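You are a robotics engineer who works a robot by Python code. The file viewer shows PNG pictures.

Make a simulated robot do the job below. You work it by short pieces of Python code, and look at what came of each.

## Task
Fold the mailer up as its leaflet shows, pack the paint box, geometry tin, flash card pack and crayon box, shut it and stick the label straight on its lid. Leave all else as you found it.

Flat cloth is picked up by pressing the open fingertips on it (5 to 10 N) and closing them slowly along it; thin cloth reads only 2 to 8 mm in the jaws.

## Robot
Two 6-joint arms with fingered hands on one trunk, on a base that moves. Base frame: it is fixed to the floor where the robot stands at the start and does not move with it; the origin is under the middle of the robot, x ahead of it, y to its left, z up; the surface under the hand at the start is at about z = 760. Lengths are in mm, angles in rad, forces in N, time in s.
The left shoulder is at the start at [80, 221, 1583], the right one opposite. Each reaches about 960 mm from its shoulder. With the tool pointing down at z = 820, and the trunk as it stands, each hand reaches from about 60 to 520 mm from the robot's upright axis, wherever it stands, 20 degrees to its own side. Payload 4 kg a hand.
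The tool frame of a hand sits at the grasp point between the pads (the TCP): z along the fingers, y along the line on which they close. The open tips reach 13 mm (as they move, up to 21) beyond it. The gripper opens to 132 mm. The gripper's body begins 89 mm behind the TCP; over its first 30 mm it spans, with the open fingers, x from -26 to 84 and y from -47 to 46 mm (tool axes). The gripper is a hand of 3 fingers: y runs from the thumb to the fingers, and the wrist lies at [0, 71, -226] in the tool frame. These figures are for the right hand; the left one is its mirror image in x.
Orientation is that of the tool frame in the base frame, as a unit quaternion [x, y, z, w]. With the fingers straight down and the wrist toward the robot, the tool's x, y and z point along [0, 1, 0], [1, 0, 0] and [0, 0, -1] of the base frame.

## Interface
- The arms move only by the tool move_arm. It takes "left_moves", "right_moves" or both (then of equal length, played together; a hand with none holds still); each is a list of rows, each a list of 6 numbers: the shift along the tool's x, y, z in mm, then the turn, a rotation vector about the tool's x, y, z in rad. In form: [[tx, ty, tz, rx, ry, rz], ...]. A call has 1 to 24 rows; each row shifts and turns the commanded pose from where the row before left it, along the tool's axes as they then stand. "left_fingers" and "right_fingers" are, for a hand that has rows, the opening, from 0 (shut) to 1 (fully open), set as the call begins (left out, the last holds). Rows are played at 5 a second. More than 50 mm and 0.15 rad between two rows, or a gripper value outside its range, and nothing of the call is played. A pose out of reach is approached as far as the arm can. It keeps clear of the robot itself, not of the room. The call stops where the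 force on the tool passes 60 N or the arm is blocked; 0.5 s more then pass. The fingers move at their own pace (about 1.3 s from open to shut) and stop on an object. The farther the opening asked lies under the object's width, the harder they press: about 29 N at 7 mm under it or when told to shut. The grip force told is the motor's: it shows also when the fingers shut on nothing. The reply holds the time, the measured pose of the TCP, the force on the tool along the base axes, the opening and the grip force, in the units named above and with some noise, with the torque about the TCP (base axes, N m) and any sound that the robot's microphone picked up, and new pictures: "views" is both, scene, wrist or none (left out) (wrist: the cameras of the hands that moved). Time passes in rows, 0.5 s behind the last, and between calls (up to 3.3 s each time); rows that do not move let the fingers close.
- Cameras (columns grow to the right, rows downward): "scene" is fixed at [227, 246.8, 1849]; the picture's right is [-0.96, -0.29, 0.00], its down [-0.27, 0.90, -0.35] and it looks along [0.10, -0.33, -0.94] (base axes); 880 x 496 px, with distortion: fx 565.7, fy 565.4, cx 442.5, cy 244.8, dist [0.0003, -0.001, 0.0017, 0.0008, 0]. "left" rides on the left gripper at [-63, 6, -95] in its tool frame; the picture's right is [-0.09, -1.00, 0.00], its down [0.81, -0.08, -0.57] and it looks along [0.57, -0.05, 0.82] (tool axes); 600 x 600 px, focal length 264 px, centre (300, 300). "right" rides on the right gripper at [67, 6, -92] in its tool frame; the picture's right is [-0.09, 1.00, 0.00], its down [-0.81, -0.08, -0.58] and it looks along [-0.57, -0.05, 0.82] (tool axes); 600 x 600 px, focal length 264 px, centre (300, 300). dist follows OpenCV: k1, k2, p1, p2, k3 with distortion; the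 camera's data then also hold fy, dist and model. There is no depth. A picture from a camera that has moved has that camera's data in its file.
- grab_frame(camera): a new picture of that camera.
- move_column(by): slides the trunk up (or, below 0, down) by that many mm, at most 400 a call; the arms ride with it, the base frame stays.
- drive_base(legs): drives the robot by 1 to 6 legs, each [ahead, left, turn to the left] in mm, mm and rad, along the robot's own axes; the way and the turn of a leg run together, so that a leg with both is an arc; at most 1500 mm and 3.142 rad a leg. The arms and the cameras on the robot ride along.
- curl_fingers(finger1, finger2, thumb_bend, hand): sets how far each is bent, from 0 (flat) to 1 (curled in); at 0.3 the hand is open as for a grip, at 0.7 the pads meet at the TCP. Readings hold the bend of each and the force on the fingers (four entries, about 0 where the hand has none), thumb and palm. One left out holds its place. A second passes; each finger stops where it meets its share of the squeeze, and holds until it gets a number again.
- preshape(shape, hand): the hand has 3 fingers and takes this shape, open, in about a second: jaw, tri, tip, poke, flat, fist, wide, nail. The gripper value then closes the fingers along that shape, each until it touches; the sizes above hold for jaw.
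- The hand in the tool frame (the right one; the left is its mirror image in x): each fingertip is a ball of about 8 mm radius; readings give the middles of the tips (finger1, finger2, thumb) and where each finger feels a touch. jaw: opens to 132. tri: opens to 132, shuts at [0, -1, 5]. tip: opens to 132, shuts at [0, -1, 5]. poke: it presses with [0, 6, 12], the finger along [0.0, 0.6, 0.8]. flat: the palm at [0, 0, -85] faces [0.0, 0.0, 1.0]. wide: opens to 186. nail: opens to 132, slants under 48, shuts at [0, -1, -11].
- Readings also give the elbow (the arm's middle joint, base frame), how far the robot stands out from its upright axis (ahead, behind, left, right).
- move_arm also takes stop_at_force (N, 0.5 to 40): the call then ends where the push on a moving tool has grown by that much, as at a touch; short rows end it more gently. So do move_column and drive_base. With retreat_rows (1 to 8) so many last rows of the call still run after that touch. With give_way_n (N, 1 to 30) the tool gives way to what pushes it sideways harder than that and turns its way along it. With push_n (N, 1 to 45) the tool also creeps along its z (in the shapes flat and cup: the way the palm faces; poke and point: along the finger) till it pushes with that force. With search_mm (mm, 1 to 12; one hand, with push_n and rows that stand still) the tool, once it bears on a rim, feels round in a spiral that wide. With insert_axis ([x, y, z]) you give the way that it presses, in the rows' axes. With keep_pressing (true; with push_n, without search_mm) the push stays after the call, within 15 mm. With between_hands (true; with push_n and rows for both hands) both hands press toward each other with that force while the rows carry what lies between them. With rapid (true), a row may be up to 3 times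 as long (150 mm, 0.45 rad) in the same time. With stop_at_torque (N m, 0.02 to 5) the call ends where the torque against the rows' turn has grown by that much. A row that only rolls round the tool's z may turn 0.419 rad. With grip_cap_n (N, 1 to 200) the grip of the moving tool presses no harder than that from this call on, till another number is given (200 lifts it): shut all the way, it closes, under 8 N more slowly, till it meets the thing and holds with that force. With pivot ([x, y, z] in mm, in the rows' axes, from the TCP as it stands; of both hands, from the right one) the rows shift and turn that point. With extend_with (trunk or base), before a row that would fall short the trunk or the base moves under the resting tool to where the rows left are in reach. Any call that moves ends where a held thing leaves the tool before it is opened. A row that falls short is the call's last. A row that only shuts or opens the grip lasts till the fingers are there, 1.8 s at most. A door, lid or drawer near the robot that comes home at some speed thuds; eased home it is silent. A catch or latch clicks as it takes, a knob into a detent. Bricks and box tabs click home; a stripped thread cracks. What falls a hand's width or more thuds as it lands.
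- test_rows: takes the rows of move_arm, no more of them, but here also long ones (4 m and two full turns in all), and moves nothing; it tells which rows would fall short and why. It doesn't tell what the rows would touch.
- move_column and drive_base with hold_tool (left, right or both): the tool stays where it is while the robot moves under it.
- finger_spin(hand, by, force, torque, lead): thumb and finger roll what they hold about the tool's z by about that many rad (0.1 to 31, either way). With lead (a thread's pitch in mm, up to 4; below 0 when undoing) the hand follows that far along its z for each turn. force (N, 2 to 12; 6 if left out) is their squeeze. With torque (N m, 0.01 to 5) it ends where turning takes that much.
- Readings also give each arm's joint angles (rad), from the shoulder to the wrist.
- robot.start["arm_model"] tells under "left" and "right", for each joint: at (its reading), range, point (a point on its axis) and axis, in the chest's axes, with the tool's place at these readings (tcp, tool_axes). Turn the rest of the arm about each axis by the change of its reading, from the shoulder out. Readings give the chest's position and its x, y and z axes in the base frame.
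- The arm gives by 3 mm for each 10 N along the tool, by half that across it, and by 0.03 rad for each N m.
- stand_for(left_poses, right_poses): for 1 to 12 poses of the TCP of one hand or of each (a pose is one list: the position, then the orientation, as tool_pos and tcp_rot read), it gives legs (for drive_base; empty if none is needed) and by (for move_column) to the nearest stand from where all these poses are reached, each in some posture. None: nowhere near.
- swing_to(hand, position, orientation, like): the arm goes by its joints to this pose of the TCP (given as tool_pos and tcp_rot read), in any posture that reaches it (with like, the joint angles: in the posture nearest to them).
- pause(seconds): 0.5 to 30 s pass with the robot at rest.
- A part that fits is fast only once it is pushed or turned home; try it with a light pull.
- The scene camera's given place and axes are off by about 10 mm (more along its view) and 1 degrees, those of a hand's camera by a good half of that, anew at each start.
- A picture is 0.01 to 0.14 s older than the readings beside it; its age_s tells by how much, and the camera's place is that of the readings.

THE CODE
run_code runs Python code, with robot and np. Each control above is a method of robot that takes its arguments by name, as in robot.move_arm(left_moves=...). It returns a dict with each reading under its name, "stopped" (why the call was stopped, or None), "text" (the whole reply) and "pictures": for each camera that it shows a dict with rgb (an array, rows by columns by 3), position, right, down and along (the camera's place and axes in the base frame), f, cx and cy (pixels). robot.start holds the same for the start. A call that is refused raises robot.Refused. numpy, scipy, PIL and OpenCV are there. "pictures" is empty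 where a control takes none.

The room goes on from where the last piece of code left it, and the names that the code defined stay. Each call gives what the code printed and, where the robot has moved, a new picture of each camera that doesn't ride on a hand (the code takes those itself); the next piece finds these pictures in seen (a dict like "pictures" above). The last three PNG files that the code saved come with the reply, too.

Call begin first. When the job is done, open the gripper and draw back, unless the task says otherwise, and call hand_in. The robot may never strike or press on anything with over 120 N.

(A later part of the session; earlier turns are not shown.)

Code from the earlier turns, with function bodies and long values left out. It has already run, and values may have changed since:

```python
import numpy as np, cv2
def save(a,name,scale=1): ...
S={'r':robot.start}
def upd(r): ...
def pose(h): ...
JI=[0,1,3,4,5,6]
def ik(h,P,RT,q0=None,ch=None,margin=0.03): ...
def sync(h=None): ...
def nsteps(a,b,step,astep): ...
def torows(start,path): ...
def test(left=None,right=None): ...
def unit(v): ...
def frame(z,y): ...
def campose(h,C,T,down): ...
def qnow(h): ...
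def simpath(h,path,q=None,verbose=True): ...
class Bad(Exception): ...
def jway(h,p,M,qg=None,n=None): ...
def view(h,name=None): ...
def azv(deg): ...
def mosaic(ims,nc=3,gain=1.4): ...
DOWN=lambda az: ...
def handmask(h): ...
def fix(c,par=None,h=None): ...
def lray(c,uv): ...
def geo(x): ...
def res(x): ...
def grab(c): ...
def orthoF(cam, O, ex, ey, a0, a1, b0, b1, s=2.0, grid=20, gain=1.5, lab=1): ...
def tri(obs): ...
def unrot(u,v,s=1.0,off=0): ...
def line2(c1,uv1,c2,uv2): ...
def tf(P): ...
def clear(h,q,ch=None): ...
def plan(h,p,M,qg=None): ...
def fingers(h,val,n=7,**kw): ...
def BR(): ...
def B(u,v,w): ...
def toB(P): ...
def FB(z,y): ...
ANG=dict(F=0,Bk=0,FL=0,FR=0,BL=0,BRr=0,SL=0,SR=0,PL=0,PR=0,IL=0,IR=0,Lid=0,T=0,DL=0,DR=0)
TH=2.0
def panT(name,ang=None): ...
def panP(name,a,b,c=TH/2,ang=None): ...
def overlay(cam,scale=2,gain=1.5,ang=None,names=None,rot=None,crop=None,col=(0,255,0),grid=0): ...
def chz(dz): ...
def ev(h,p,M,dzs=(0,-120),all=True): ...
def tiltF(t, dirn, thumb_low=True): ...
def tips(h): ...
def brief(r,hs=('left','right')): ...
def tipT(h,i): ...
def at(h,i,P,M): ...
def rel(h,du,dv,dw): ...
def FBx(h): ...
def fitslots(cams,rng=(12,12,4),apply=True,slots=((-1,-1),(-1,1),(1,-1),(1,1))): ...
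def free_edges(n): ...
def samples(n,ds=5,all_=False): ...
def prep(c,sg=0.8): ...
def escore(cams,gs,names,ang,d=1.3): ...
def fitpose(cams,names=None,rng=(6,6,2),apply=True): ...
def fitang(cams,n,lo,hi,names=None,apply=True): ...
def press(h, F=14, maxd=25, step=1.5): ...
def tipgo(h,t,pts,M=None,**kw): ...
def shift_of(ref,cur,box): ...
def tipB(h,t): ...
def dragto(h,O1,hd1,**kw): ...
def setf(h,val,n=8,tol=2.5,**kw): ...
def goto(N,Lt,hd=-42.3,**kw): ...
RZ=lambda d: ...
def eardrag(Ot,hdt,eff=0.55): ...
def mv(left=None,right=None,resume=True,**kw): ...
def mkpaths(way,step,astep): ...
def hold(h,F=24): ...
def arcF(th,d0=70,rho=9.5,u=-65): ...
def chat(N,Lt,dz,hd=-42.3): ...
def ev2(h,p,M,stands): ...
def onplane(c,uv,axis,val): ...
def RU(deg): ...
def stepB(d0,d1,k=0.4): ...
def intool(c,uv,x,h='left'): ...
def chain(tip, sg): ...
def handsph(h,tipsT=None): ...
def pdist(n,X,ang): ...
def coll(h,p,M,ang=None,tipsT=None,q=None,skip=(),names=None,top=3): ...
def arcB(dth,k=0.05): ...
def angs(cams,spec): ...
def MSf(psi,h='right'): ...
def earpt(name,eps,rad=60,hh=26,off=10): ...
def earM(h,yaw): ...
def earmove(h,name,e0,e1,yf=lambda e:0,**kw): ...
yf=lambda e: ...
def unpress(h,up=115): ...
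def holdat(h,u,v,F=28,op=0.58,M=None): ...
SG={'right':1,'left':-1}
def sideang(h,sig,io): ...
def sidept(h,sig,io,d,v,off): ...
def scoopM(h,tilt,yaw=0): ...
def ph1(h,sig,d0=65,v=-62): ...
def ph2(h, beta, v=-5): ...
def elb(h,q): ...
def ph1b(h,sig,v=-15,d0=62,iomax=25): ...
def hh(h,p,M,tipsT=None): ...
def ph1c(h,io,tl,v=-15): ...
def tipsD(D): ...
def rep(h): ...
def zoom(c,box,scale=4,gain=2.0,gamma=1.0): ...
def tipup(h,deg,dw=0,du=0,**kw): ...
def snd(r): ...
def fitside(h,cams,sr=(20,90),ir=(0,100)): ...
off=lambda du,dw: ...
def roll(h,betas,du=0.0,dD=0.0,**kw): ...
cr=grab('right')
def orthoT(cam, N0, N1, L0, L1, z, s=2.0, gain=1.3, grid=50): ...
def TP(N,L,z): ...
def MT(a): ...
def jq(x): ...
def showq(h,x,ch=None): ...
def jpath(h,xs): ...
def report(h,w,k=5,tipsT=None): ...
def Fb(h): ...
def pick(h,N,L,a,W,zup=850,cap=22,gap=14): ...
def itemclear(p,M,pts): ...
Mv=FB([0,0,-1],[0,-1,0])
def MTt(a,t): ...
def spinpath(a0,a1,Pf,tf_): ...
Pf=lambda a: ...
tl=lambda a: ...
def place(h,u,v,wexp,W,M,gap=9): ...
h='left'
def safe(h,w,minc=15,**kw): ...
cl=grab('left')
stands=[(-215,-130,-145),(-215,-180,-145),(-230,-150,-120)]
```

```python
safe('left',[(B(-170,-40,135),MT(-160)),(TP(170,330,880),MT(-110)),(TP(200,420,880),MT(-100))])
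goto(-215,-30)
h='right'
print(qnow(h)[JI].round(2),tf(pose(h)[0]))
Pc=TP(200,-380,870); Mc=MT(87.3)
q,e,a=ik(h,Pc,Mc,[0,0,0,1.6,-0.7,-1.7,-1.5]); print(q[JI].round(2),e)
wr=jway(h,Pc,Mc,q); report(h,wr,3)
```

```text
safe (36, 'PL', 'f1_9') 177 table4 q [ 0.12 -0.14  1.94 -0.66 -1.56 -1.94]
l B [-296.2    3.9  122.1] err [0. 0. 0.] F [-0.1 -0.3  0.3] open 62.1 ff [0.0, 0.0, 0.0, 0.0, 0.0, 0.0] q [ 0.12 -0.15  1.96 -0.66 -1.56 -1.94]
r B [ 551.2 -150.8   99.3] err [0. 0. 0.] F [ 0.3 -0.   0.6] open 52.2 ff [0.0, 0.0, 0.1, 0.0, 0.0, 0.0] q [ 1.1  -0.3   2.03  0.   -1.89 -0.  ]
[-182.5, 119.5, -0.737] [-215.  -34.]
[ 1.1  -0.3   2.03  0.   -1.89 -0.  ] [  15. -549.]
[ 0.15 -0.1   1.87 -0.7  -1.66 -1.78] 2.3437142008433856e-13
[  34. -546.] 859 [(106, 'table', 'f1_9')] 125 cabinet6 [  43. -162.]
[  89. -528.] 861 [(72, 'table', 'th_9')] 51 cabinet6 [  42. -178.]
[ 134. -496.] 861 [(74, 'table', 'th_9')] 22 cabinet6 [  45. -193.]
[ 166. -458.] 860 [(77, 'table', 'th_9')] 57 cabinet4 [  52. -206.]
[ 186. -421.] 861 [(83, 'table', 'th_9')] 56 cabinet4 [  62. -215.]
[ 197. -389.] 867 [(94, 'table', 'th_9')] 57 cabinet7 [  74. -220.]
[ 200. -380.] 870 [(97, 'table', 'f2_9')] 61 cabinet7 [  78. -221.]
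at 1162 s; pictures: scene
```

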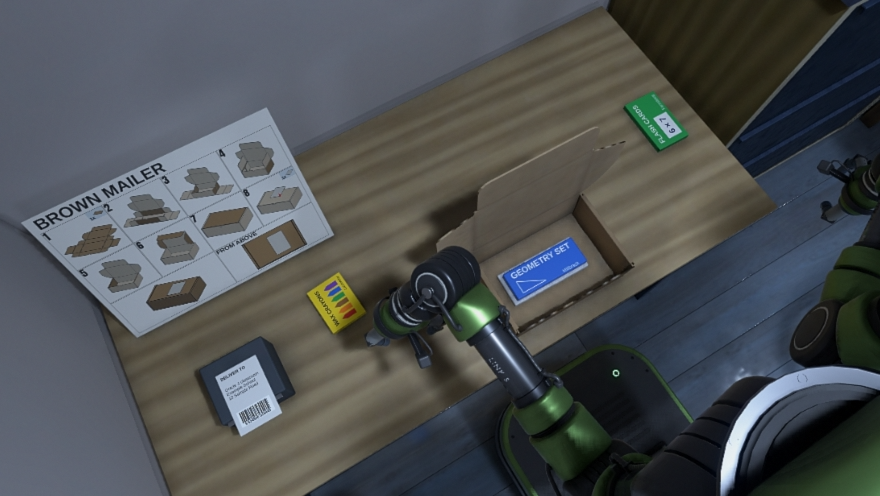

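```python
Pc=TP(70,-390,870)
q,e,a=ik(h,Pc,MT(100),[0.3,0,0,1.9,-0.7,-1.7,-1.8]); print(q[JI].round(2),e,elb(h,q))
wr=jway(h,Pc,MT(100),q); report(h,wr,3)
r=test(right=wr[::2]+[wr[-1],(TP(220,-385,870),Mc),TP(342,-405,840)])
assert 'every row' in r['text']
safe(h,wr,minc=50,step=35)
safe(h,[(TP(220,-385,870),Mc),TP(335,-402,840)],minc=30,still=2,rf=0.7)
cr=grab('right'); save(orthoT(cr,230,490,-560,-280,772,3,1.0,25),'a.png'); save(zoom(cr,(0,0,600,600),1.5,1.0),'b.png')
```

```text
[ 0.31 -0.48  2.18 -0.62 -1.37 -2.03] 4.188060362228629e-10 [ -57. -178.]
[  28. -543.] 860 [(107, 'table', 'f1_9')] 132 cabinet6 [  40. -155.]
[  65. -519.] 863 [(110, 'table', 'f1_9')] 79 cabinet6 [  26. -151.]
[  90. -486.] 865 [(75, 'table', 'th_9')] 57 cabinet6 [  11. -150.]
[ 102. -451.] 864 [(78, 'table', 'th_9')] 98 cabinet6 [  -4. -152.]
[ 100. -420.] 863 [(81, 'table', 'th_9')] 128 cabinet4 [ -21. -156.]
[  89. -398.] 863 [(86, 'table', 'th_9')] 132 cabinet4 [ -36. -164.]
[  75. -390.] 867 [(95, 'table', 'th_9')] 132 cabinet7 [ -52. -174.]
[  70. -390.] 870 [(97, 'table', 'f2_9')] 129 cabinet7 [ -57. -178.]
right hand would fall short: row 7, 8, 9, 10, 11 (row 7: the arm would meet the robot's body; short by 7.0 mm and 0.105 rad; another posture of the arm reaches the last pose; with extend_with the robot looks for a place from which the rows are in reach)
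right fingertips at the last pose, as now bent (base frame): [[-3.0, -495.0, 836.0], [14.0, -512.0, 835.0], [-44.0, -553.0, 837.0]]
Traceback (most recent call last):
  File "code170", line 5, in <module>
    assert 'every row' in r['text']
           ^^^^^^^^^^^^^^^^^^^^^^^^
AssertionError
at 1162 s; pictures: scene
```

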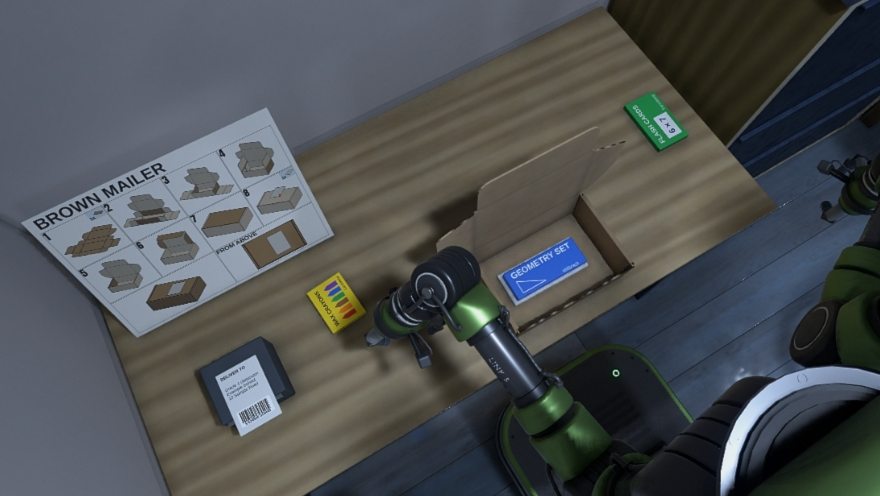

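```python
Pc=TP(130,-350,870)
q,e,a=ik(h,Pc,MT(80),[0.1,0,0,1.9,-0.7,-1.7,-1.6]); print(q[JI].round(2),e,elb(h,q))
wr=jpath(h,[[0.75,-0.3,2.0,-0.35,-1.95,-0.55],q[JI]]); wr[-1]=(Pc,MT(80)); report(h,wr,3)
r=test(right=wr[::2]+[wr[-1],(TP(220,-385,870),Mc),TP(342,-405,840)])
assert 'every row' in r['text']
safe(h,wr,minc=45,step=35)
safe(h,[(TP(220,-385,870),Mc),TP(335,-402,840)],minc=30,still=2,rf=0.7)
cr=grab('right'); save(orthoT(cr,230,490,-560,-280,772,3,1.0,25),'a.png'); save(zoom(cr,(0,0,600,600),1.5,1.0),'b.png')
```

```text
[ 0.08 -0.27  2.03 -0.71 -1.78 -1.62] 2.2411153881534113e-09 [  14. -216.]
[  26. -537.] 855 [(100, 'table', 'f1_9')] 131 cabinet6 [  40. -159.]
[  50. -496.] 846 [(85, 'table', 'f1_9')] 84 cabinet6 [  27. -167.]
[  82. -456.] 848 [(68, 'table', 'th_9')] 83 cabinet6 [  19. -179.]
[ 112. -414.] 854 [(77, 'table', 'th_9')] 113 cabinet4 [  14. -193.]
[ 126. -373.] 862 [(89, 'table', 'th_9')] 122 cabinet4 [  13. -207.]
[ 130. -350.] 870 [(97, 'table', 'f2_9')] 126 cabinet7 [  14. -216.]
every row is in reach
right fingertips at the last pose, as now bent (base frame): [[-3.0, -495.0, 836.0], [14.0, -512.0, 835.0], [-44.0, -553.0, 837.0]]
safe (68, 'table', 'th_9') 76 cabinet6 q [ 0.08 -0.27  2.03 -0.71 -1.78 -1.62]
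safe (67, 'table', 'f2_9') 38 cabinet7 q [ 0.16  0.27  1.34 -0.69 -1.53 -1.68]
at 1171 s; pictures: scene, a.png, b.png
```

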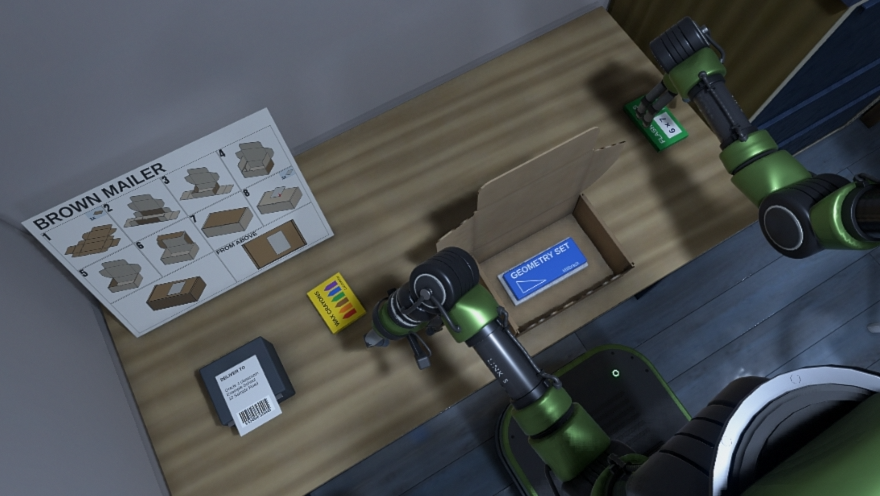

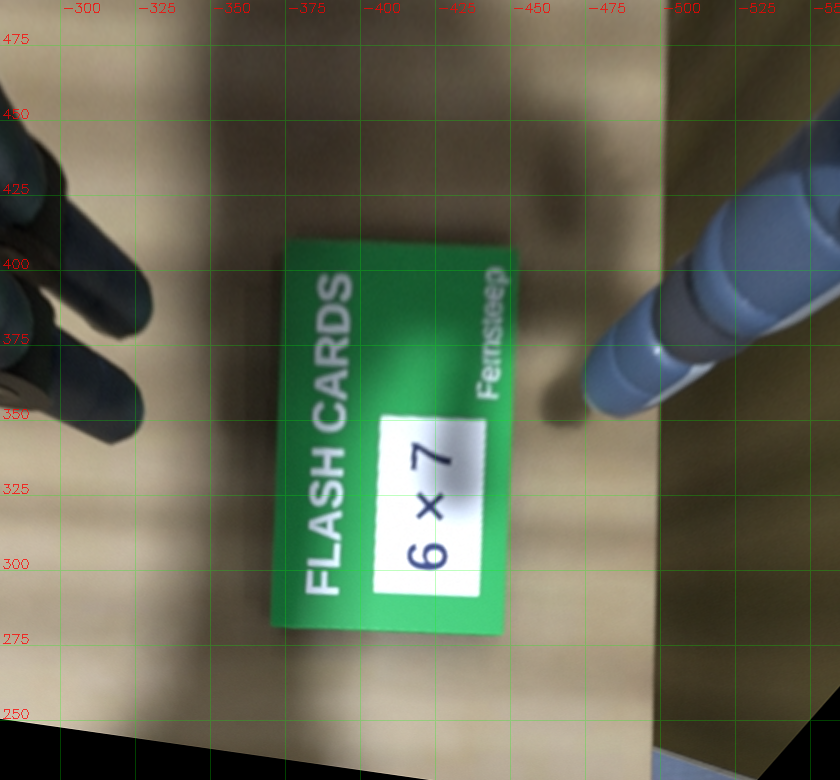

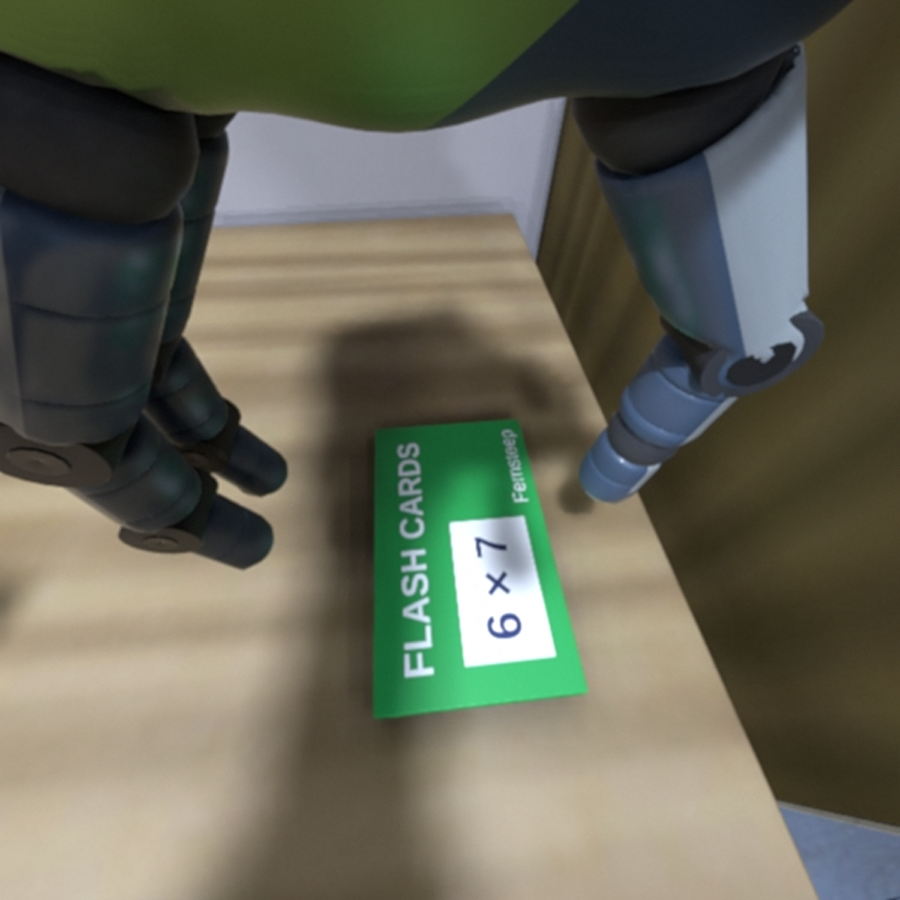

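```python
z0=pick('right',343.5,-411,87.6,77,zup=830,gap=14)
safe(h,[TP(335,-400,840),(TP(190,-340,880),MT(110)),(B(170,-45,138),MT(160)),(B(0,-20,138),Mv)],step=20,still=2)
cr=grab('right'); save(overlay(cr,1.6,1.2),'b.png'); print(S['r']['right_opening'],Fb(h))
for P in (B(0,0,110),B(0,0,70),B(0,0,49)): print(coll(h,P,Mv,tipsT=tipsD(76+9+17)))
```

```text
fingers right 91.5 0.1 [0.1, 0.0, 0.0, 0.0, 0.1, 0.0]
pre [ 344. -411.] 783.0 [ 0.2 -0.5  0.3] [0.0, 0.0, 0.0, 0.0, 0.1, 0.0]
r B [402.  173.8  15.2] err [-0.4  0.6  4.2] F [ 1.2 -1.5  0.5] open 91.5 ff [0.0, 0.2, 0.0, 0.0, 0.0, 0.0] q [ 0.18  0.33  1.06 -0.71 -1.35 -1.56]
  >> ["stopped in row 8 (right hand): the force on the tool changed by as much as was asked; the commanded pose now lies on the row's line, as far along as the tool got"]
down 774.2 [ 1.2 -1.5  0.5] [0.0, 0.2, 0.0, 0.0, 0.0, 0.0] [[11.7, 53.1, 5.1], [-11.9, 53.7, 5.9], [0.4, -55.2, 4.2]]
fingers right 71.1 21.0 [11.4, 11.6, 0.1, 0.1, 23.0, 0.1]
grip [ 0.1 -0.9 -0.1] [[11.6, 44.7, 4.9], [-11.8, 45.1, 4.4], [0.1, -43.9, 4.1]] [[12.3, 39.3, 4.8], [-11.4, 40.2, 4.4], [0.2, -38.2, 4.1]]
lifted 774.0 [-0.23 -0.21 -0.92] 71.1 [11.4, 11.6, 0.1, 0.0, 23.0, 0.1] [0.0, 0.03, 0.01]
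safe (36, 'Lid', 'th_4') 35 cabinet7 q [-0.84 -0.09  1.94 -0.53 -1.39 -2.29]
71.1 [ 0.24  0.1  -0.92]
[(12, 'Lid', 'th_4'), (31, 'Bk', 'th_9'), (32, 'F', 'f1_9')]
[(9, 'Lid', 'th_4'), (19, 'Bk', 'th_7'), (19, 'F', 'f2_7')]
[(8, 'Lid', 'th_4'), (12, 'Bk', 'th_4'), (12, 'F', 'f2_4')]
at 1190 s; pictures: scene, b.png
```

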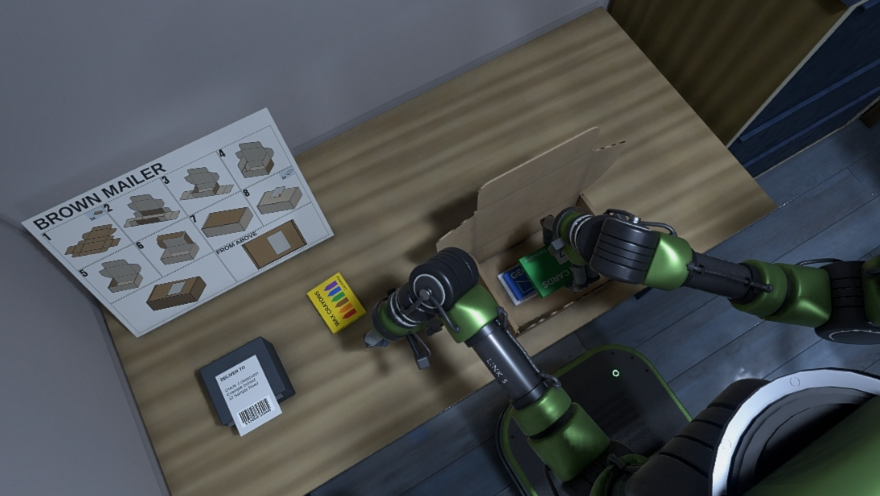

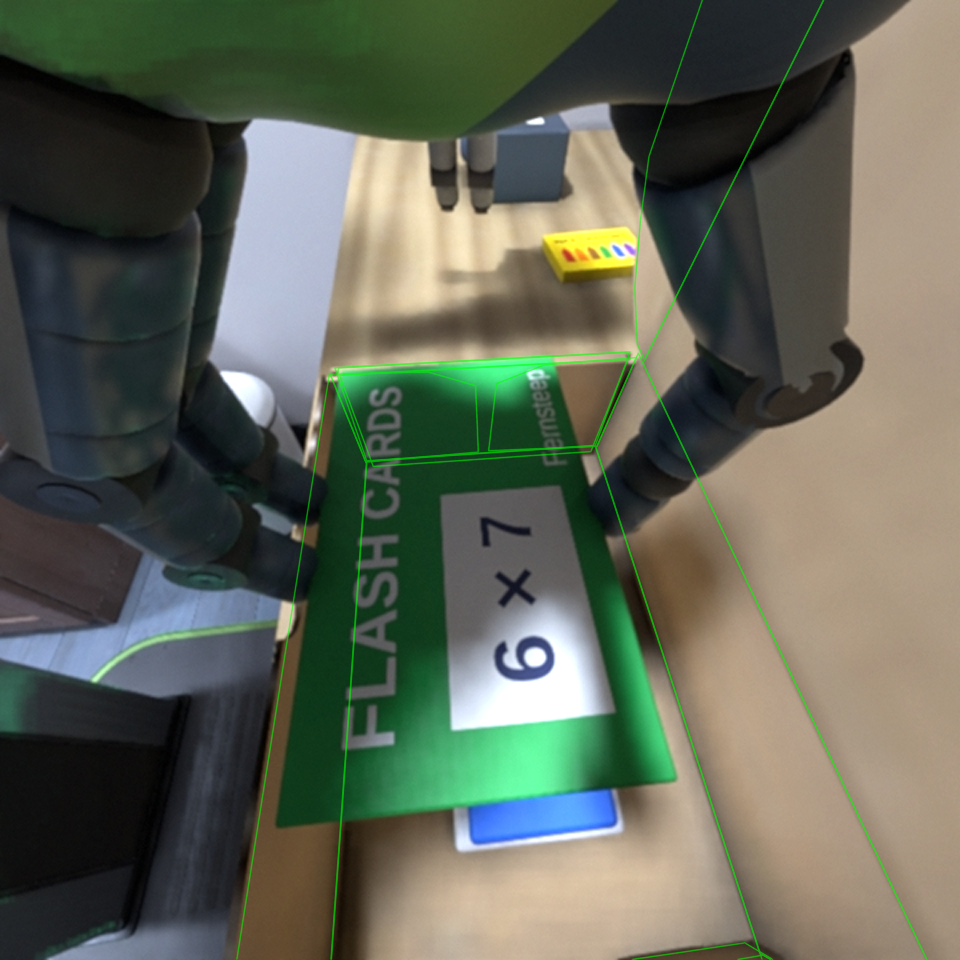

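```python
place('right',0,1.5,49,74,Mv)
cr=grab('right'); save(overlay(cr,1.6,1.2),'b.png')
safe('right',[(B(170,-45,138),MT(160)),(TP(160,-330,880),MT(100))])
h='left'
safe(h,[(TP(260,350,875),MT(-90)),(TP(342,375,840),MT(-85.6))],still=2,lf=0.68)
cl=grab('left'); save(orthoT(cl,230,450,270,480,772,3,1.2,25),'a.png')
```

```text
above [-2.   2.2 63.4] [ 0.5 -0.4 -1. ]
touch [-1.3  3.3 49. ] [0.3 0.3 2.4] [0.1, 0.08, 0.0]
fingers right 81.8 0.0 [0.0, 0.0, 0.1, 0.0, 0.1, 0.0]
[0.8 0.2 0.2]
safe (36, 'Lid', 'th_4') 117 cabinet7 q [ 0.02 -0.26  2.05 -0.68 -1.61 -1.86]
safe (68, 'table', 'f2_9') 137 table4 q [ 0.24  0.32  1.26 -0.69 -1.48 -1.71]
at 1212 s; pictures: scene, b.png, a.png
```

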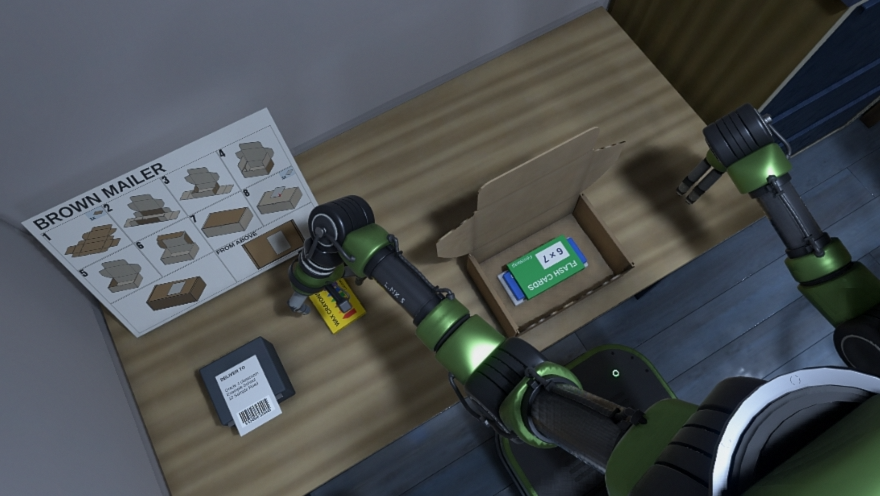

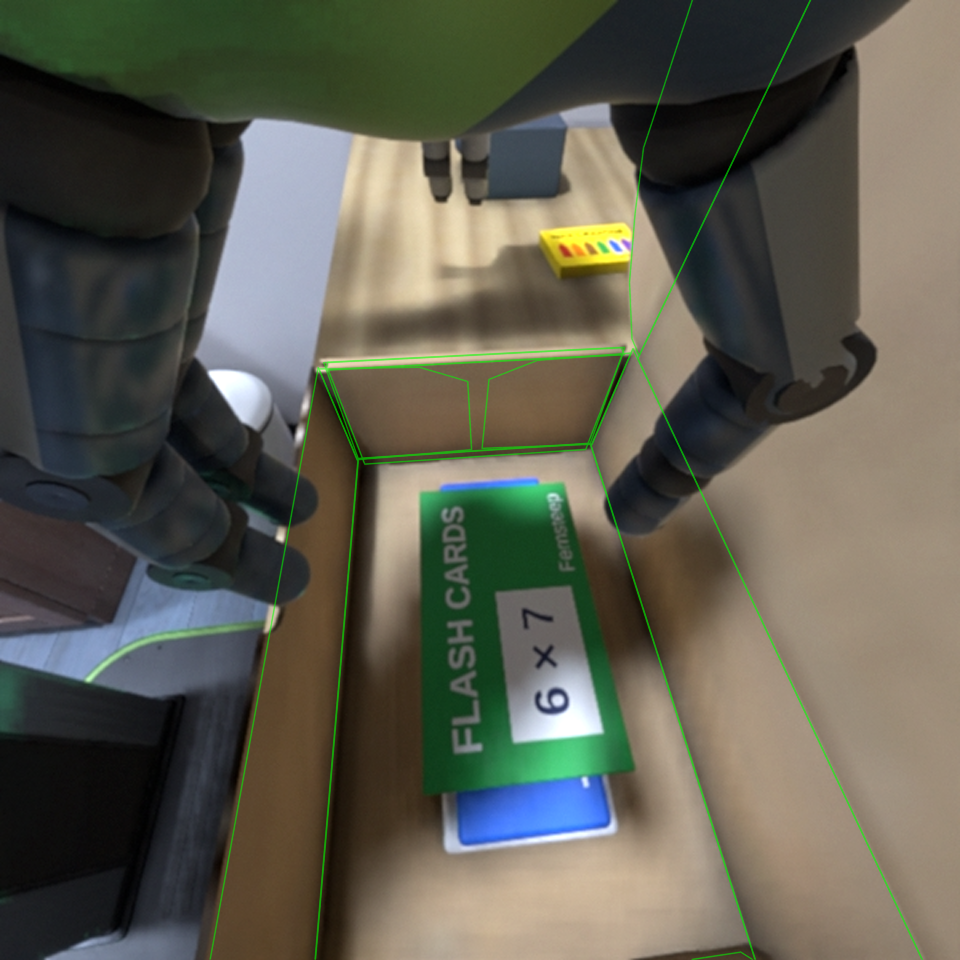

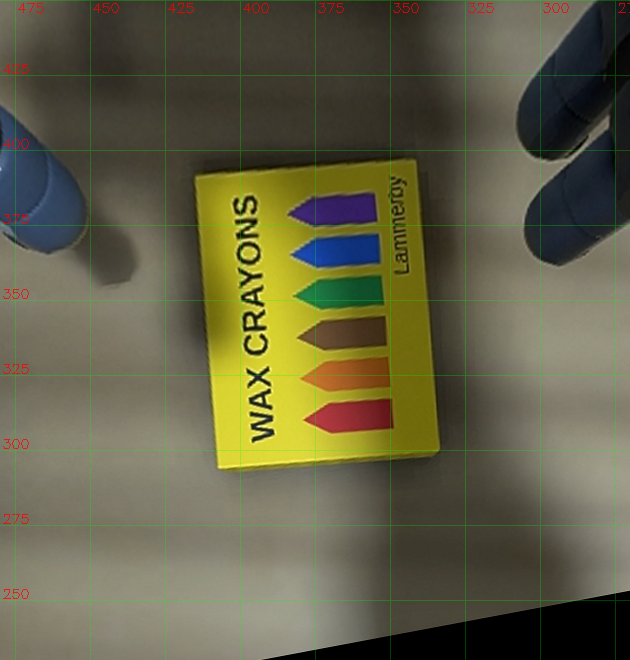

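```python
z0=pick('left',344.5,375,-85.5,74,zup=830,gap=14)
safe(h,[TP(340,372,840),(TP(180,320,880),MT(-105)),(B(-170,-45,138),MT(-155)),(B(0,-20,138),Mv)],step=20,still=2)
print(S['r']['left_opening'],Fb(h))
assert S['r']['left_opening']>60
place('left',0,1.5,62.5,71,Mv)
cl=grab('left'); save(overlay(cl,1.6,1.4),'b.png')
safe(h,[(B(-170,-45,138),MT(-155)),(TP(160,330,880),MT(-100))])
```

```text
fingers left 87.2 0.1 [0.1, 0.0, 0.0, 0.1, 0.0, 0.0]
pre [344. 375.] 781.9 [-0.2 -0.8  0.5] [0.0, 0.0, 0.1, 0.1, 0.0, 0.0]
l B [-382.1  149.1   13.9] err [1.  1.3 2.9] F [-0.6  0.6  1.1] open 86.9 ff [0.0, 0.6, 0.0, 0.0, 0.0, 0.1] q [ 0.24  0.37  1.   -0.71 -1.32 -1.57]
  >> ["stopped in row 8 (left hand): the force on the tool changed by as much as was asked; the commanded pose now lies on the row's line, as far along as the tool got"]
down 772.9 [-0.6  0.6  1.1] [0.0, 0.6, 0.0, 0.0, 0.0, 0.1] [[-11.7, 52.0, 4.9], [11.8, 51.9, 4.6], [-0.1, -54.2, 3.7]]
fingers left 66.8 22.3 [11.4, 10.9, 0.1, 0.1, 21.6, 0.1]
grip [-0.4 -0.4 -0.3] [[-11.7, 43.5, 4.9], [12.5, 42.6, 5.2], [0.0, -41.1, 3.6]] [[-10.5, 38.4, 5.5], [11.4, 38.3, 5.4], [0.9, -34.8, 4.5]]
lifted 773.0 [ 0.28 -0.04 -0.37] 66.8 [11.4, 10.5, 0.0, 0.0, 21.9, 0.0] [-0.01, -0.01, -0.03]
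safe (37, 'Lid', 'th_4') 116 table4 q [-0.68 -0.22  2.07 -0.42 -1.28 -2.49]
66.6 [-0.51 -0.16 -0.71]
above [ 0.1  0.8 72.8] [ 0.7 -0.4 -0.5]
touch [ 0.9  1.  62. ] [-0.1  0.5  3.7] [0.1, 0.06, 0.02]
fingers left 79.5 0.1 [0.0, 0.0, 0.0, 0.0, 0.0, 0.0]
[0.1 0.1 0.3]
safe (37, 'Lid', 'th_4') 177 table4 q [ 0.25 -0.23  2.02 -0.63 -1.48 -2.04]
at 1249 s; pictures: scene, b.png
```

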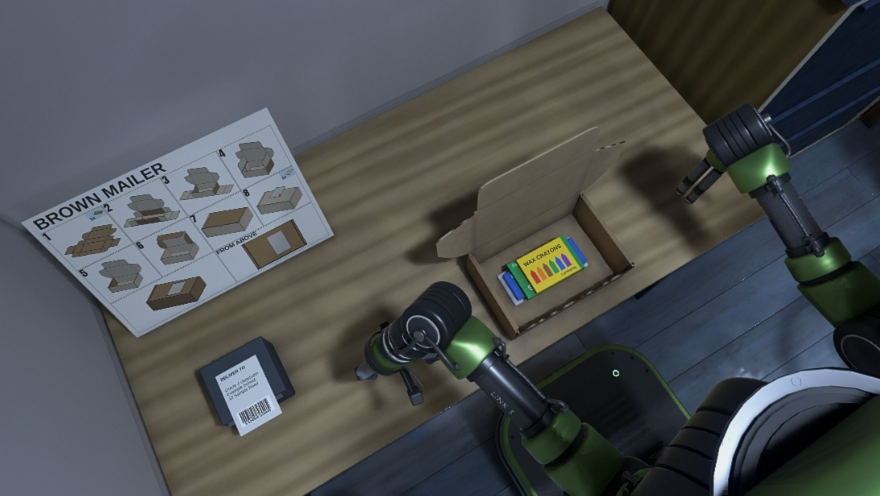

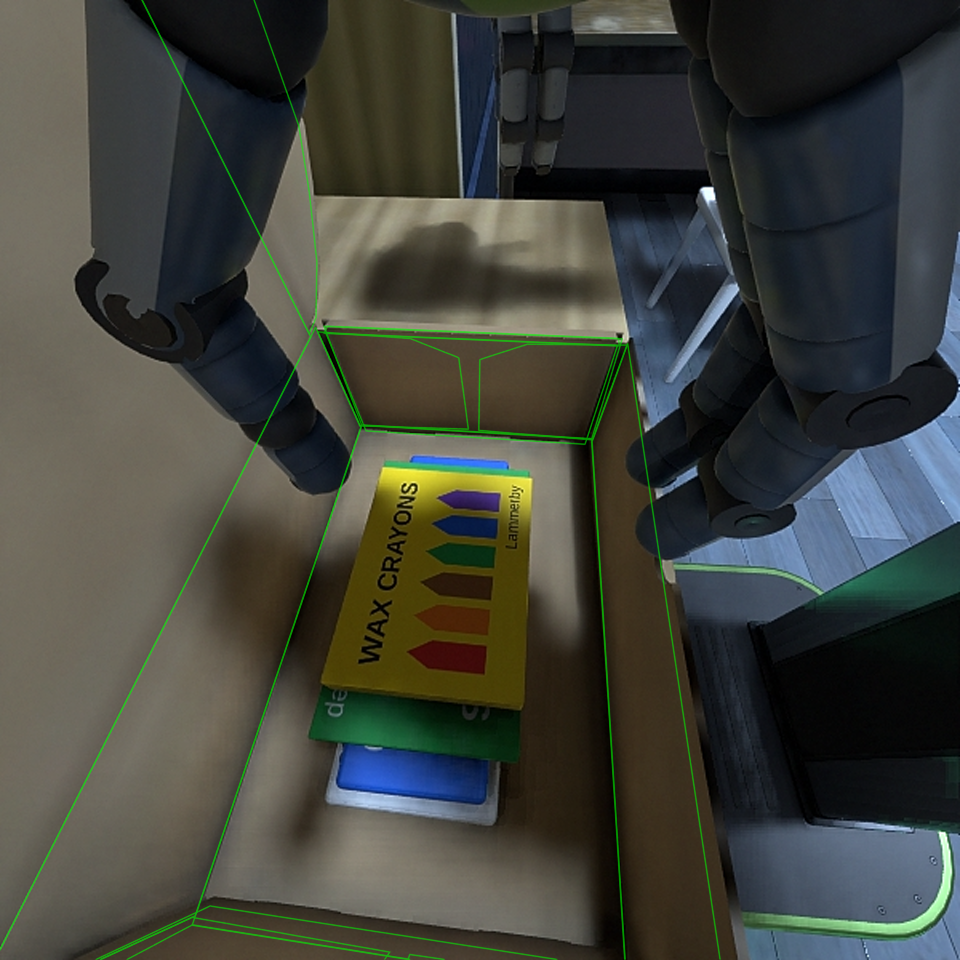

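```python
cs=grab('scene'); fitpose([cs],names=['base','SL','SR','F','T','DL','DR'],rng=(3,3,1)); fitang([cs],'Lid',-8,8,names=['Lid','T','DL','DR'])
def lidF(th,ang=None):
    # lid frame in box coords: origin on the hinge, columns u, a (along lid), d (inward normal)
    an=dict(ANG if ang is None else ang,Lid=th); R_,t=panT('Lid',an); return R_@np.array([0,166,TH/2])+t,R_
def LP(th,u,a,d): o,R_=lidF(th); return B(*(o+R_@np.array([u,a,d],float)))
def LM(th,z,y): o,R_=lidF(th); return FB(R_@np.array(z,float),R_@np.array(y,float))
print(lidF(0),TH,ANG)
def holdlid(h,u): return LP(ANG['Lid'],u,156,0),LM(ANG['Lid'],[0,-1,0],[0,0,1])
def dpush(h,phi,r=56,a=98,tilt=45):
    s=SG[h]; f=np.radians(phi); P=LP(ANG['Lid'],s*(117+r*np.cos(f)+9.6*np.sin(f)),a,r*np.sin(f)-9.6*np.cos(f))
    return at(h,np.array([s*12,8,5.]),P,scoopM(h,tilt,0))
def tpinch(h,phi,r=58,u=15,th=0):
    f=np.radians(phi); t=np.radians(22+0.66*phi)
    P=LP(th,SG[h]*u,158+r*np.cos(f),r*np.sin(f)); M=LM(th,[0,-np.cos(t),-np.sin(t)],[0,np.sin(t),-np.cos(t)])
    return at(h,np.array([0,0,4.5]),P,M)
stands=[(-260,0,0),(-320,0,0),(-380,0,0),(-320,0,-80)]
ev2('left',*holdlid('left',0),stands)
for ph in (0,90): ev2('right',*dpush('right',ph),stands)
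for ph in (0,50,100): ev2('right',*tpinch('right',ph),stands)
```

```text
pose fit [ 0.65 -0.34  0.13] [ 133.3 -126.2  759. ] -44.1
Lid -2.0 score 116.0 median 52.4
(array([ 0.        , 85.66402854, 84.92005061]), array([[ 1.        ,  0.        ,  0.        ],
       [ 0.        ,  0.04361939, -0.99904822],
       [ 0.        ,  0.99904822,  0.04361939]])) 2.0 {'F': 88, 'Bk': 87.5, 'FL': 90, 'FR': 90, 'BL': 90, 'BRr': 90, 'SL': 90, 'SR': 90, 'PL': 90, 'PR': 90, 'IL': 90, 'IR': 90, 'Lid': -2.0, 'T': 0, 'DL': 1.5, 'DR': 0}
left [ -0.  98. 240.] (-260, 0, 0) [([-0.5, 0.24, 1.45, -0.29, -1.13, -2.62], 296, [187.0, 160.0])]
left [ -0.  98. 240.] (-320, 0, 0) [([-0.45, 0.39, 1.22, -0.27, -1.05, -2.66], 296, [239.0, 143.0])]
left [ -0.  98. 240.] (-380, 0, 0) [([-0.4, 0.59, 0.91, -0.26, -0.93, -2.67], 296, [297.0, 127.0])]
left [ -0.  98. 240.] (-320, 0, -80) [([-0.45, 0.4, 1.44, -0.25, -1.27, -2.72], 296, [242.0, 142.0])]
right [182. 115. 180.] (-260, 0, 0) [([0.16, 0.29, 1.12, 0.09, -1.43, -1.72], 164, [221.0, -245.0])]
right [182. 115. 180.] (-320, 0, 0) [([0.15, 0.52, 0.78, 0.09, -1.31, -1.71], 164, [293.0, -253.0])]
right [182. 115. 180.] (-380, 0, 0) []
right [182. 115. 180.] (-320, 0, -80) [([0.14, 0.44, 1.14, 0.09, -1.59, -1.68], 164, [270.0, -249.0])]
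right [136.  50. 185.] (-260, 0, 0) [([0.07, 0.09, 1.42, 0.09, -1.51, -1.62], 209, [147.0, -226.0])]
right [136.  50. 185.] (-320, 0, 0) [([0.06, 0.26, 1.19, 0.09, -1.45, -1.61], 209, [211.0, -230.0])]
right [136.  50. 185.] (-380, 0, 0) [([0.06, 0.47, 0.87, 0.09, -1.35, -1.61], 209, [281.0, -233.0])]
right [136.  50. 185.] (-320, 0, -80) [([0.06, 0.24, 1.46, 0.09, -1.7, -1.59], 209, [202.0, -229.0])]
right [ 15.  94. 305.] (-260, 0, 0) []
right [ 15.  94. 305.] (-320, 0, 0) []
right [ 15.  94. 305.] (-380, 0, 0) [([-0.34, 0.66, 0.98, 0.14, -1.98, 0.4], 322, [323.0, -135.0])]
right [ 15.  94. 305.] (-320, 0, -80) []
right [ 15.  46. 285.] (-260, 0, 0) [([-0.64, -0.1, 1.86, -0.13, -1.6, 0.66], 298, [79.0, -221.0])]
right [ 15.  46. 285.] (-320, 0, 0) [([-0.55, 0.03, 1.72, -0.12, -1.57, 0.57], 298, [121.0, -195.0])]
right [ 15.  46. 285.] (-380, 0, 0) [([-0.48, 0.17, 1.55, -0.11, -1.54, 0.5], 298, [168.0, -174.0])]
right [ 15.  46. 285.] (-320, 0, -80) [([-0.55, 0.07, 1.91, -0.12, -1.8, 0.54], 298, [134.0, -187.0])]
right [ 15.  31. 236.] (-260, 0, 0) [([-0.87, -0.22, 1.52, -0.78, -0.91, 1.27], 190, [48.0, -257.0])]
right [ 15.  31. 236.] (-320, 0, 0) [([-0.72, -0.11, 1.42, -0.73, -0.82, 1.13], 190, [74.0, -225.0])]
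right [ 15.  31. 236.] (-380, 0, 0) [([-0.61, 0.01, 1.29, -0.68, -0.74, 1.03], 190, [113.0, -197.0])]
right [ 15.  31. 236.] (-320, 0, -80) [([-0.72, -0.17, 1.72, -0.62, -1.01, 0.94], 190, [58.0, -238.0])]
at 1249 s; pictures: none, as the robot has not moved
```

```python
r=upd(robot.move_column(by=140)); sync(); print(r['chest position'],r['trunk travel left (down, up)'])
goto(-300,0)
h='left'; P,M=holdlid(h,0); up=BR()@lidF(ANG['Lid'])[1][:,1]
safe(h,[(B(-200,-40,300),MT(-140)),(B(-40,30,365),MT(-175)),(P+up*112,M)],lf=0.36,still=2)
cl=grab('left'); cs=grab('scene'); save(overlay(cl,1.6,1.2),'b.png')
```

```text
[-180.7, 118.2, 1581.5] [-834.0, 6.0]
l B [-362.8 -118.2  258.1] err [0. 0. 0.] F [ 0.1 -0.1  0. ] open 79.5 ff [0.0, 0.0, 0.0, 0.0, 0.0, 0.0] q [ 0.26 -0.24  2.03 -0.63 -1.48 -2.04]
r B [297.9 -96.4 259.7] err [0. 0. 0.] F [-0.3 -0.4  0.3] open 81.7 ff [0.0, 0.0, 0.1, 0.0, 0.0, 0.1] q [ 0.03 -0.26  2.05 -0.68 -1.62 -1.86]
[-220.3, 204.5, -0.736] [-301.    3.]
safe (27, 'T', 'th_9') 305 backwall7 q [-0.46  0.39  1.57 -0.25 -1.39 -2.74]
at 1258 s; pictures: scene, b.png
```

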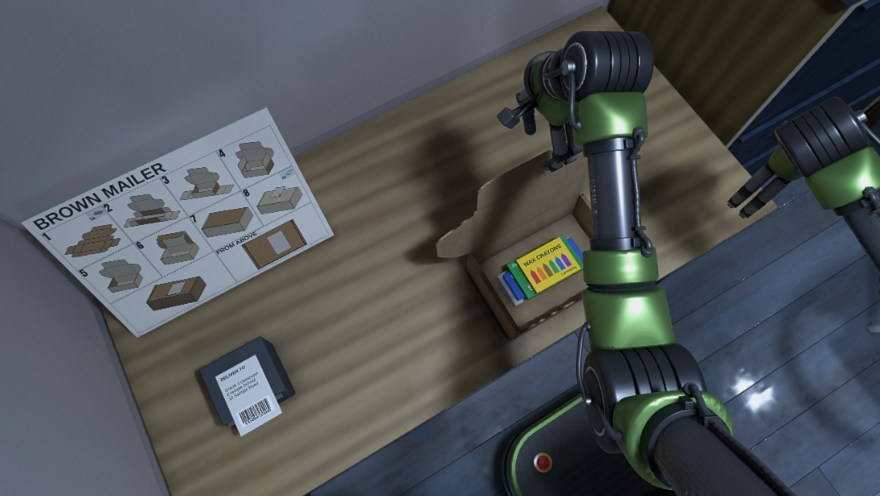

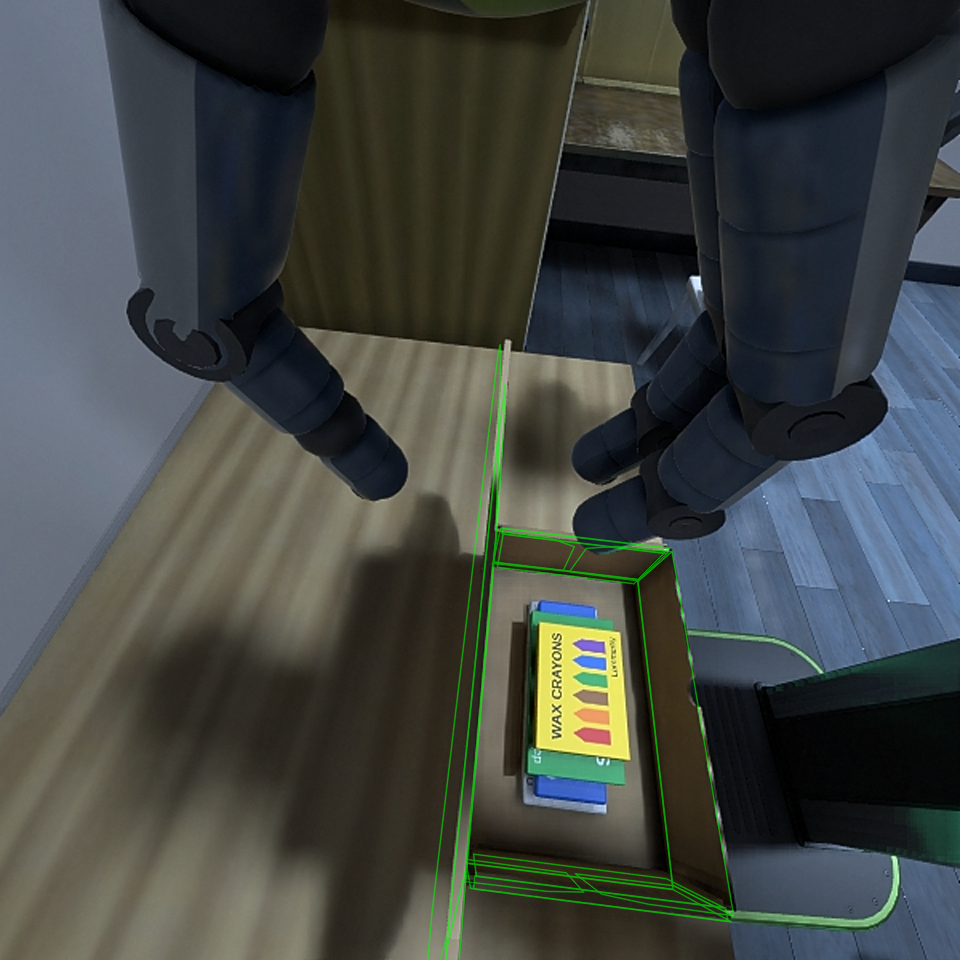

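```python
ANG['Lid']=-1.4
def grabLid(h,u=0):
    P=LP(ANG['Lid'],u,157,0); M=LM(ANG['Lid'],[0,-1,0],[0,0,1]); up=BR()@lidF(ANG['Lid'])[1][:,1]
    mv(**{h:[(P+up*60,M),(P+up*15,M)]},step=12,quiet=True)
    r=mv(**{h:[(P,M)]},step=3,quiet=True,still=2); print(FBx(h).round(1),S['r'][h+'_finger forces'])
    setf(h,0.0,grip_cap_n=25); rep(h)
    for k in range(5):
        if FBx(h)[2]>6: break
        mv(**{h:[rel(h,0,0,-1.0)]},quiet=True,still=3,rs=False)
    rep(h)
grabLid('left')
h='right'
setf(h,0.0,grip_cap_n=10)
p0,M0=dpush(h,-8,r=58)
for ph in (-8,0,30,60,90): 
    p_,M_=dpush(h,ph); print(ph,hh(h,p_,M_),coll(h,p_,M_,dict(ANG,DR=max(ph,0)),top=4))
way=[(B(300,-20,230),M0),(B(270,130,195),M0),(p0+BR()@np.array([0,10,0]),M0)]
paths=mkpaths({h:way},25,0.1)[h]; report(h,paths,3)
```

```text
[0.2 0.1 0.2] [0.0, 0.0, 0.0, 0.0, 0.1, 0.1]
fingers left 0.1 24.7 [13.6, 10.4, 0.0, 0.0, 23.8, 0.1]
tips [array([-11.9,  90.7, 236.1]), array([ 12.2,  92. , 237.8]), array([  0.5, 104.5, 238.7])] F [ 1.3 -0.2  0.3] [13.6, 10.4, 0.0, 0.0, 23.8, 0.1] op 0.1 | other [-1.2 -0.3 -0.4]
tips [array([-11.8,  91.9, 237.3]), array([ 11.5,  91.4, 237.5]), array([  0.4, 105.2, 238.3])] F [1.1 0.2 5.6] [14.9, 11.5, 0.0, 0.0, 25.8, 0.1] op 0.1 | other [-0.3  0.3 -0.6]
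fingers right 0.2 9.9 [0.0, 0.0, 0.1, 0.0, 0.0, 0.1]
-8 (148, 'f1_4', 'f2_9') [(4, 'DR', 'f1_6'), (50, 'Lid', 'f1_4'), (56, 'T', 'f1_4'), (101, 'Bk', 'f1_9')]
0 (149, 'f1_4', 'f2_9') [(-4, 'DR', 'f1_6'), (51, 'Lid', 'f1_4'), (56, 'T', 'f1_4'), (101, 'Bk', 'f1_9')]
30 (145, 'f1_4', 'f2_7') [(0, 'DR', 'f1_6'), (49, 'Lid', 'f2_9'), (55, 'T', 'f2_4'), (98, 'PR', 'th_9')]
60 (129, 'f2_4', 'f2_7') [(3, 'DR', 'f1_6'), (36, 'Lid', 'f2_9'), (42, 'T', 'f2_4'), (93, 'PR', 'th_9')]
90 (104, 'f2_4', 'f2_7') [(4, 'DR', 'f1_9'), (25, 'Lid', 'f2_9'), (29, 'T', 'f2_4'), (88, 'PR', 'th_9')]
[  86. -299.] 1015 [(193, 'DR', 'f2_8')] 179 cabinet7 [  35. -218.]
[ 112. -300.] 1006 [(171, 'DR', 'f2_9')] 155 cabinet4 [  75. -221.]
[ 137. -302.] 996 [(150, 'DR', 'f2_9')] 107 cabinet2 [ 115. -237.]
[ 176. -299.] 984 [(120, 'DR', 'f2_9')] 60 cabinet2 [ 158. -260.]
[ 240. -288.] 969 [(80, 'DR', 'f2_9')] 65 cabinet2 [ 216. -274.]
[ 305. -278.] 954 [(69, 'DR', 'f1_9')] 76 cabinet2 [ 287. -287.]
[ 308. -212.] 942 [(17, 'DR', 'f1_7')] 142 cabinet2 [ 282. -260.]
[ 310. -190.] 938 [(14, 'DR', 'f1_6')] 164 cabinet2 [ 282. -251.]
at 1276 s; pictures: scene
```

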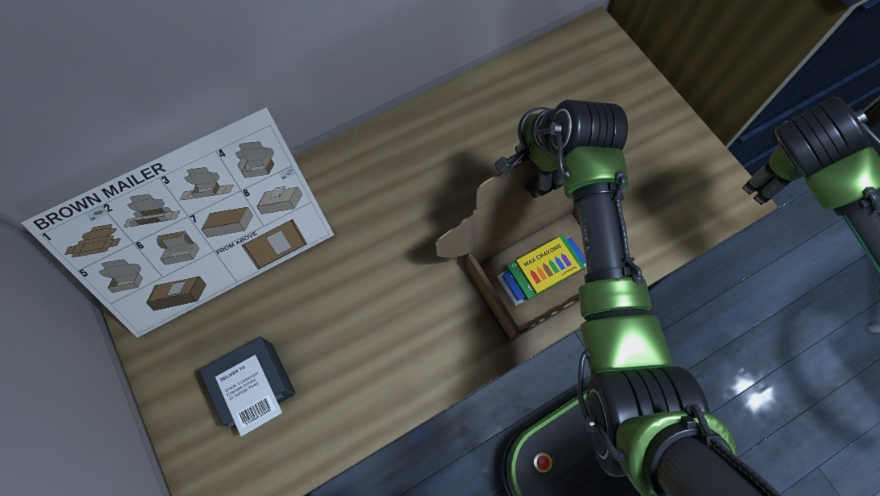

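```python
print(S['r']['right_fingertips'])
safe(h,[(B(265,-20,225),M0),(B(240,128,195),M0),(p0+BR()@np.array([0,8,0]),M0)],minc=8)
for seg in ((0,10,20,30),(40,50,60),(70,78,85)):
    mv(right=[dpush(h,ph) for ph in seg],step=6,quiet=True,still=3); print(seg[-1],FBx(h).round(1),S['r']['right_finger forces'],FBx('left').round(1),S['r']['left_torque'])
cr=grab('right'); cl=grab('left'); cs=grab('scene')
fitang([cr,cl],'DR',60,100)
save(overlay(cr,1.6,1.2),'b.png'); save(overlay(cl,1.6,1.2),'c.png')
```

```text
[[12.0, 4.4, 3.9], [-12.6, 3.0, 4.6], [0.6, -2.7, 2.5]]
safe (12, 'DR', 'f1_6') 92 cabinet2 q [ 0.15  0.47  0.86  0.09 -1.35 -1.7 ]
30 [ 1.8  2.2 -0.4] [2.4, 0.1, 0.0, 0.0, 0.0, 0.0] [ 1.9 -2.2  5.5] [0.05, 0.07, -0.01]
60 [1.  2.  1.1] [2.4, 0.0, 0.1, 0.1, 0.0, 0.0] [ 0.7 -2.1  6.4] [0.03, 0.03, -0.02]
85 [ 2.4  0.8 -0.8] [2.1, 0.0, 0.1, 0.0, 0.0, 0.1] [ 1.  -0.6  5.2] [0.05, 0.07, -0.02]
DR 68.0 score 56.0 median 49.0
at 1290 s; pictures: scene, b.png, c.png
```

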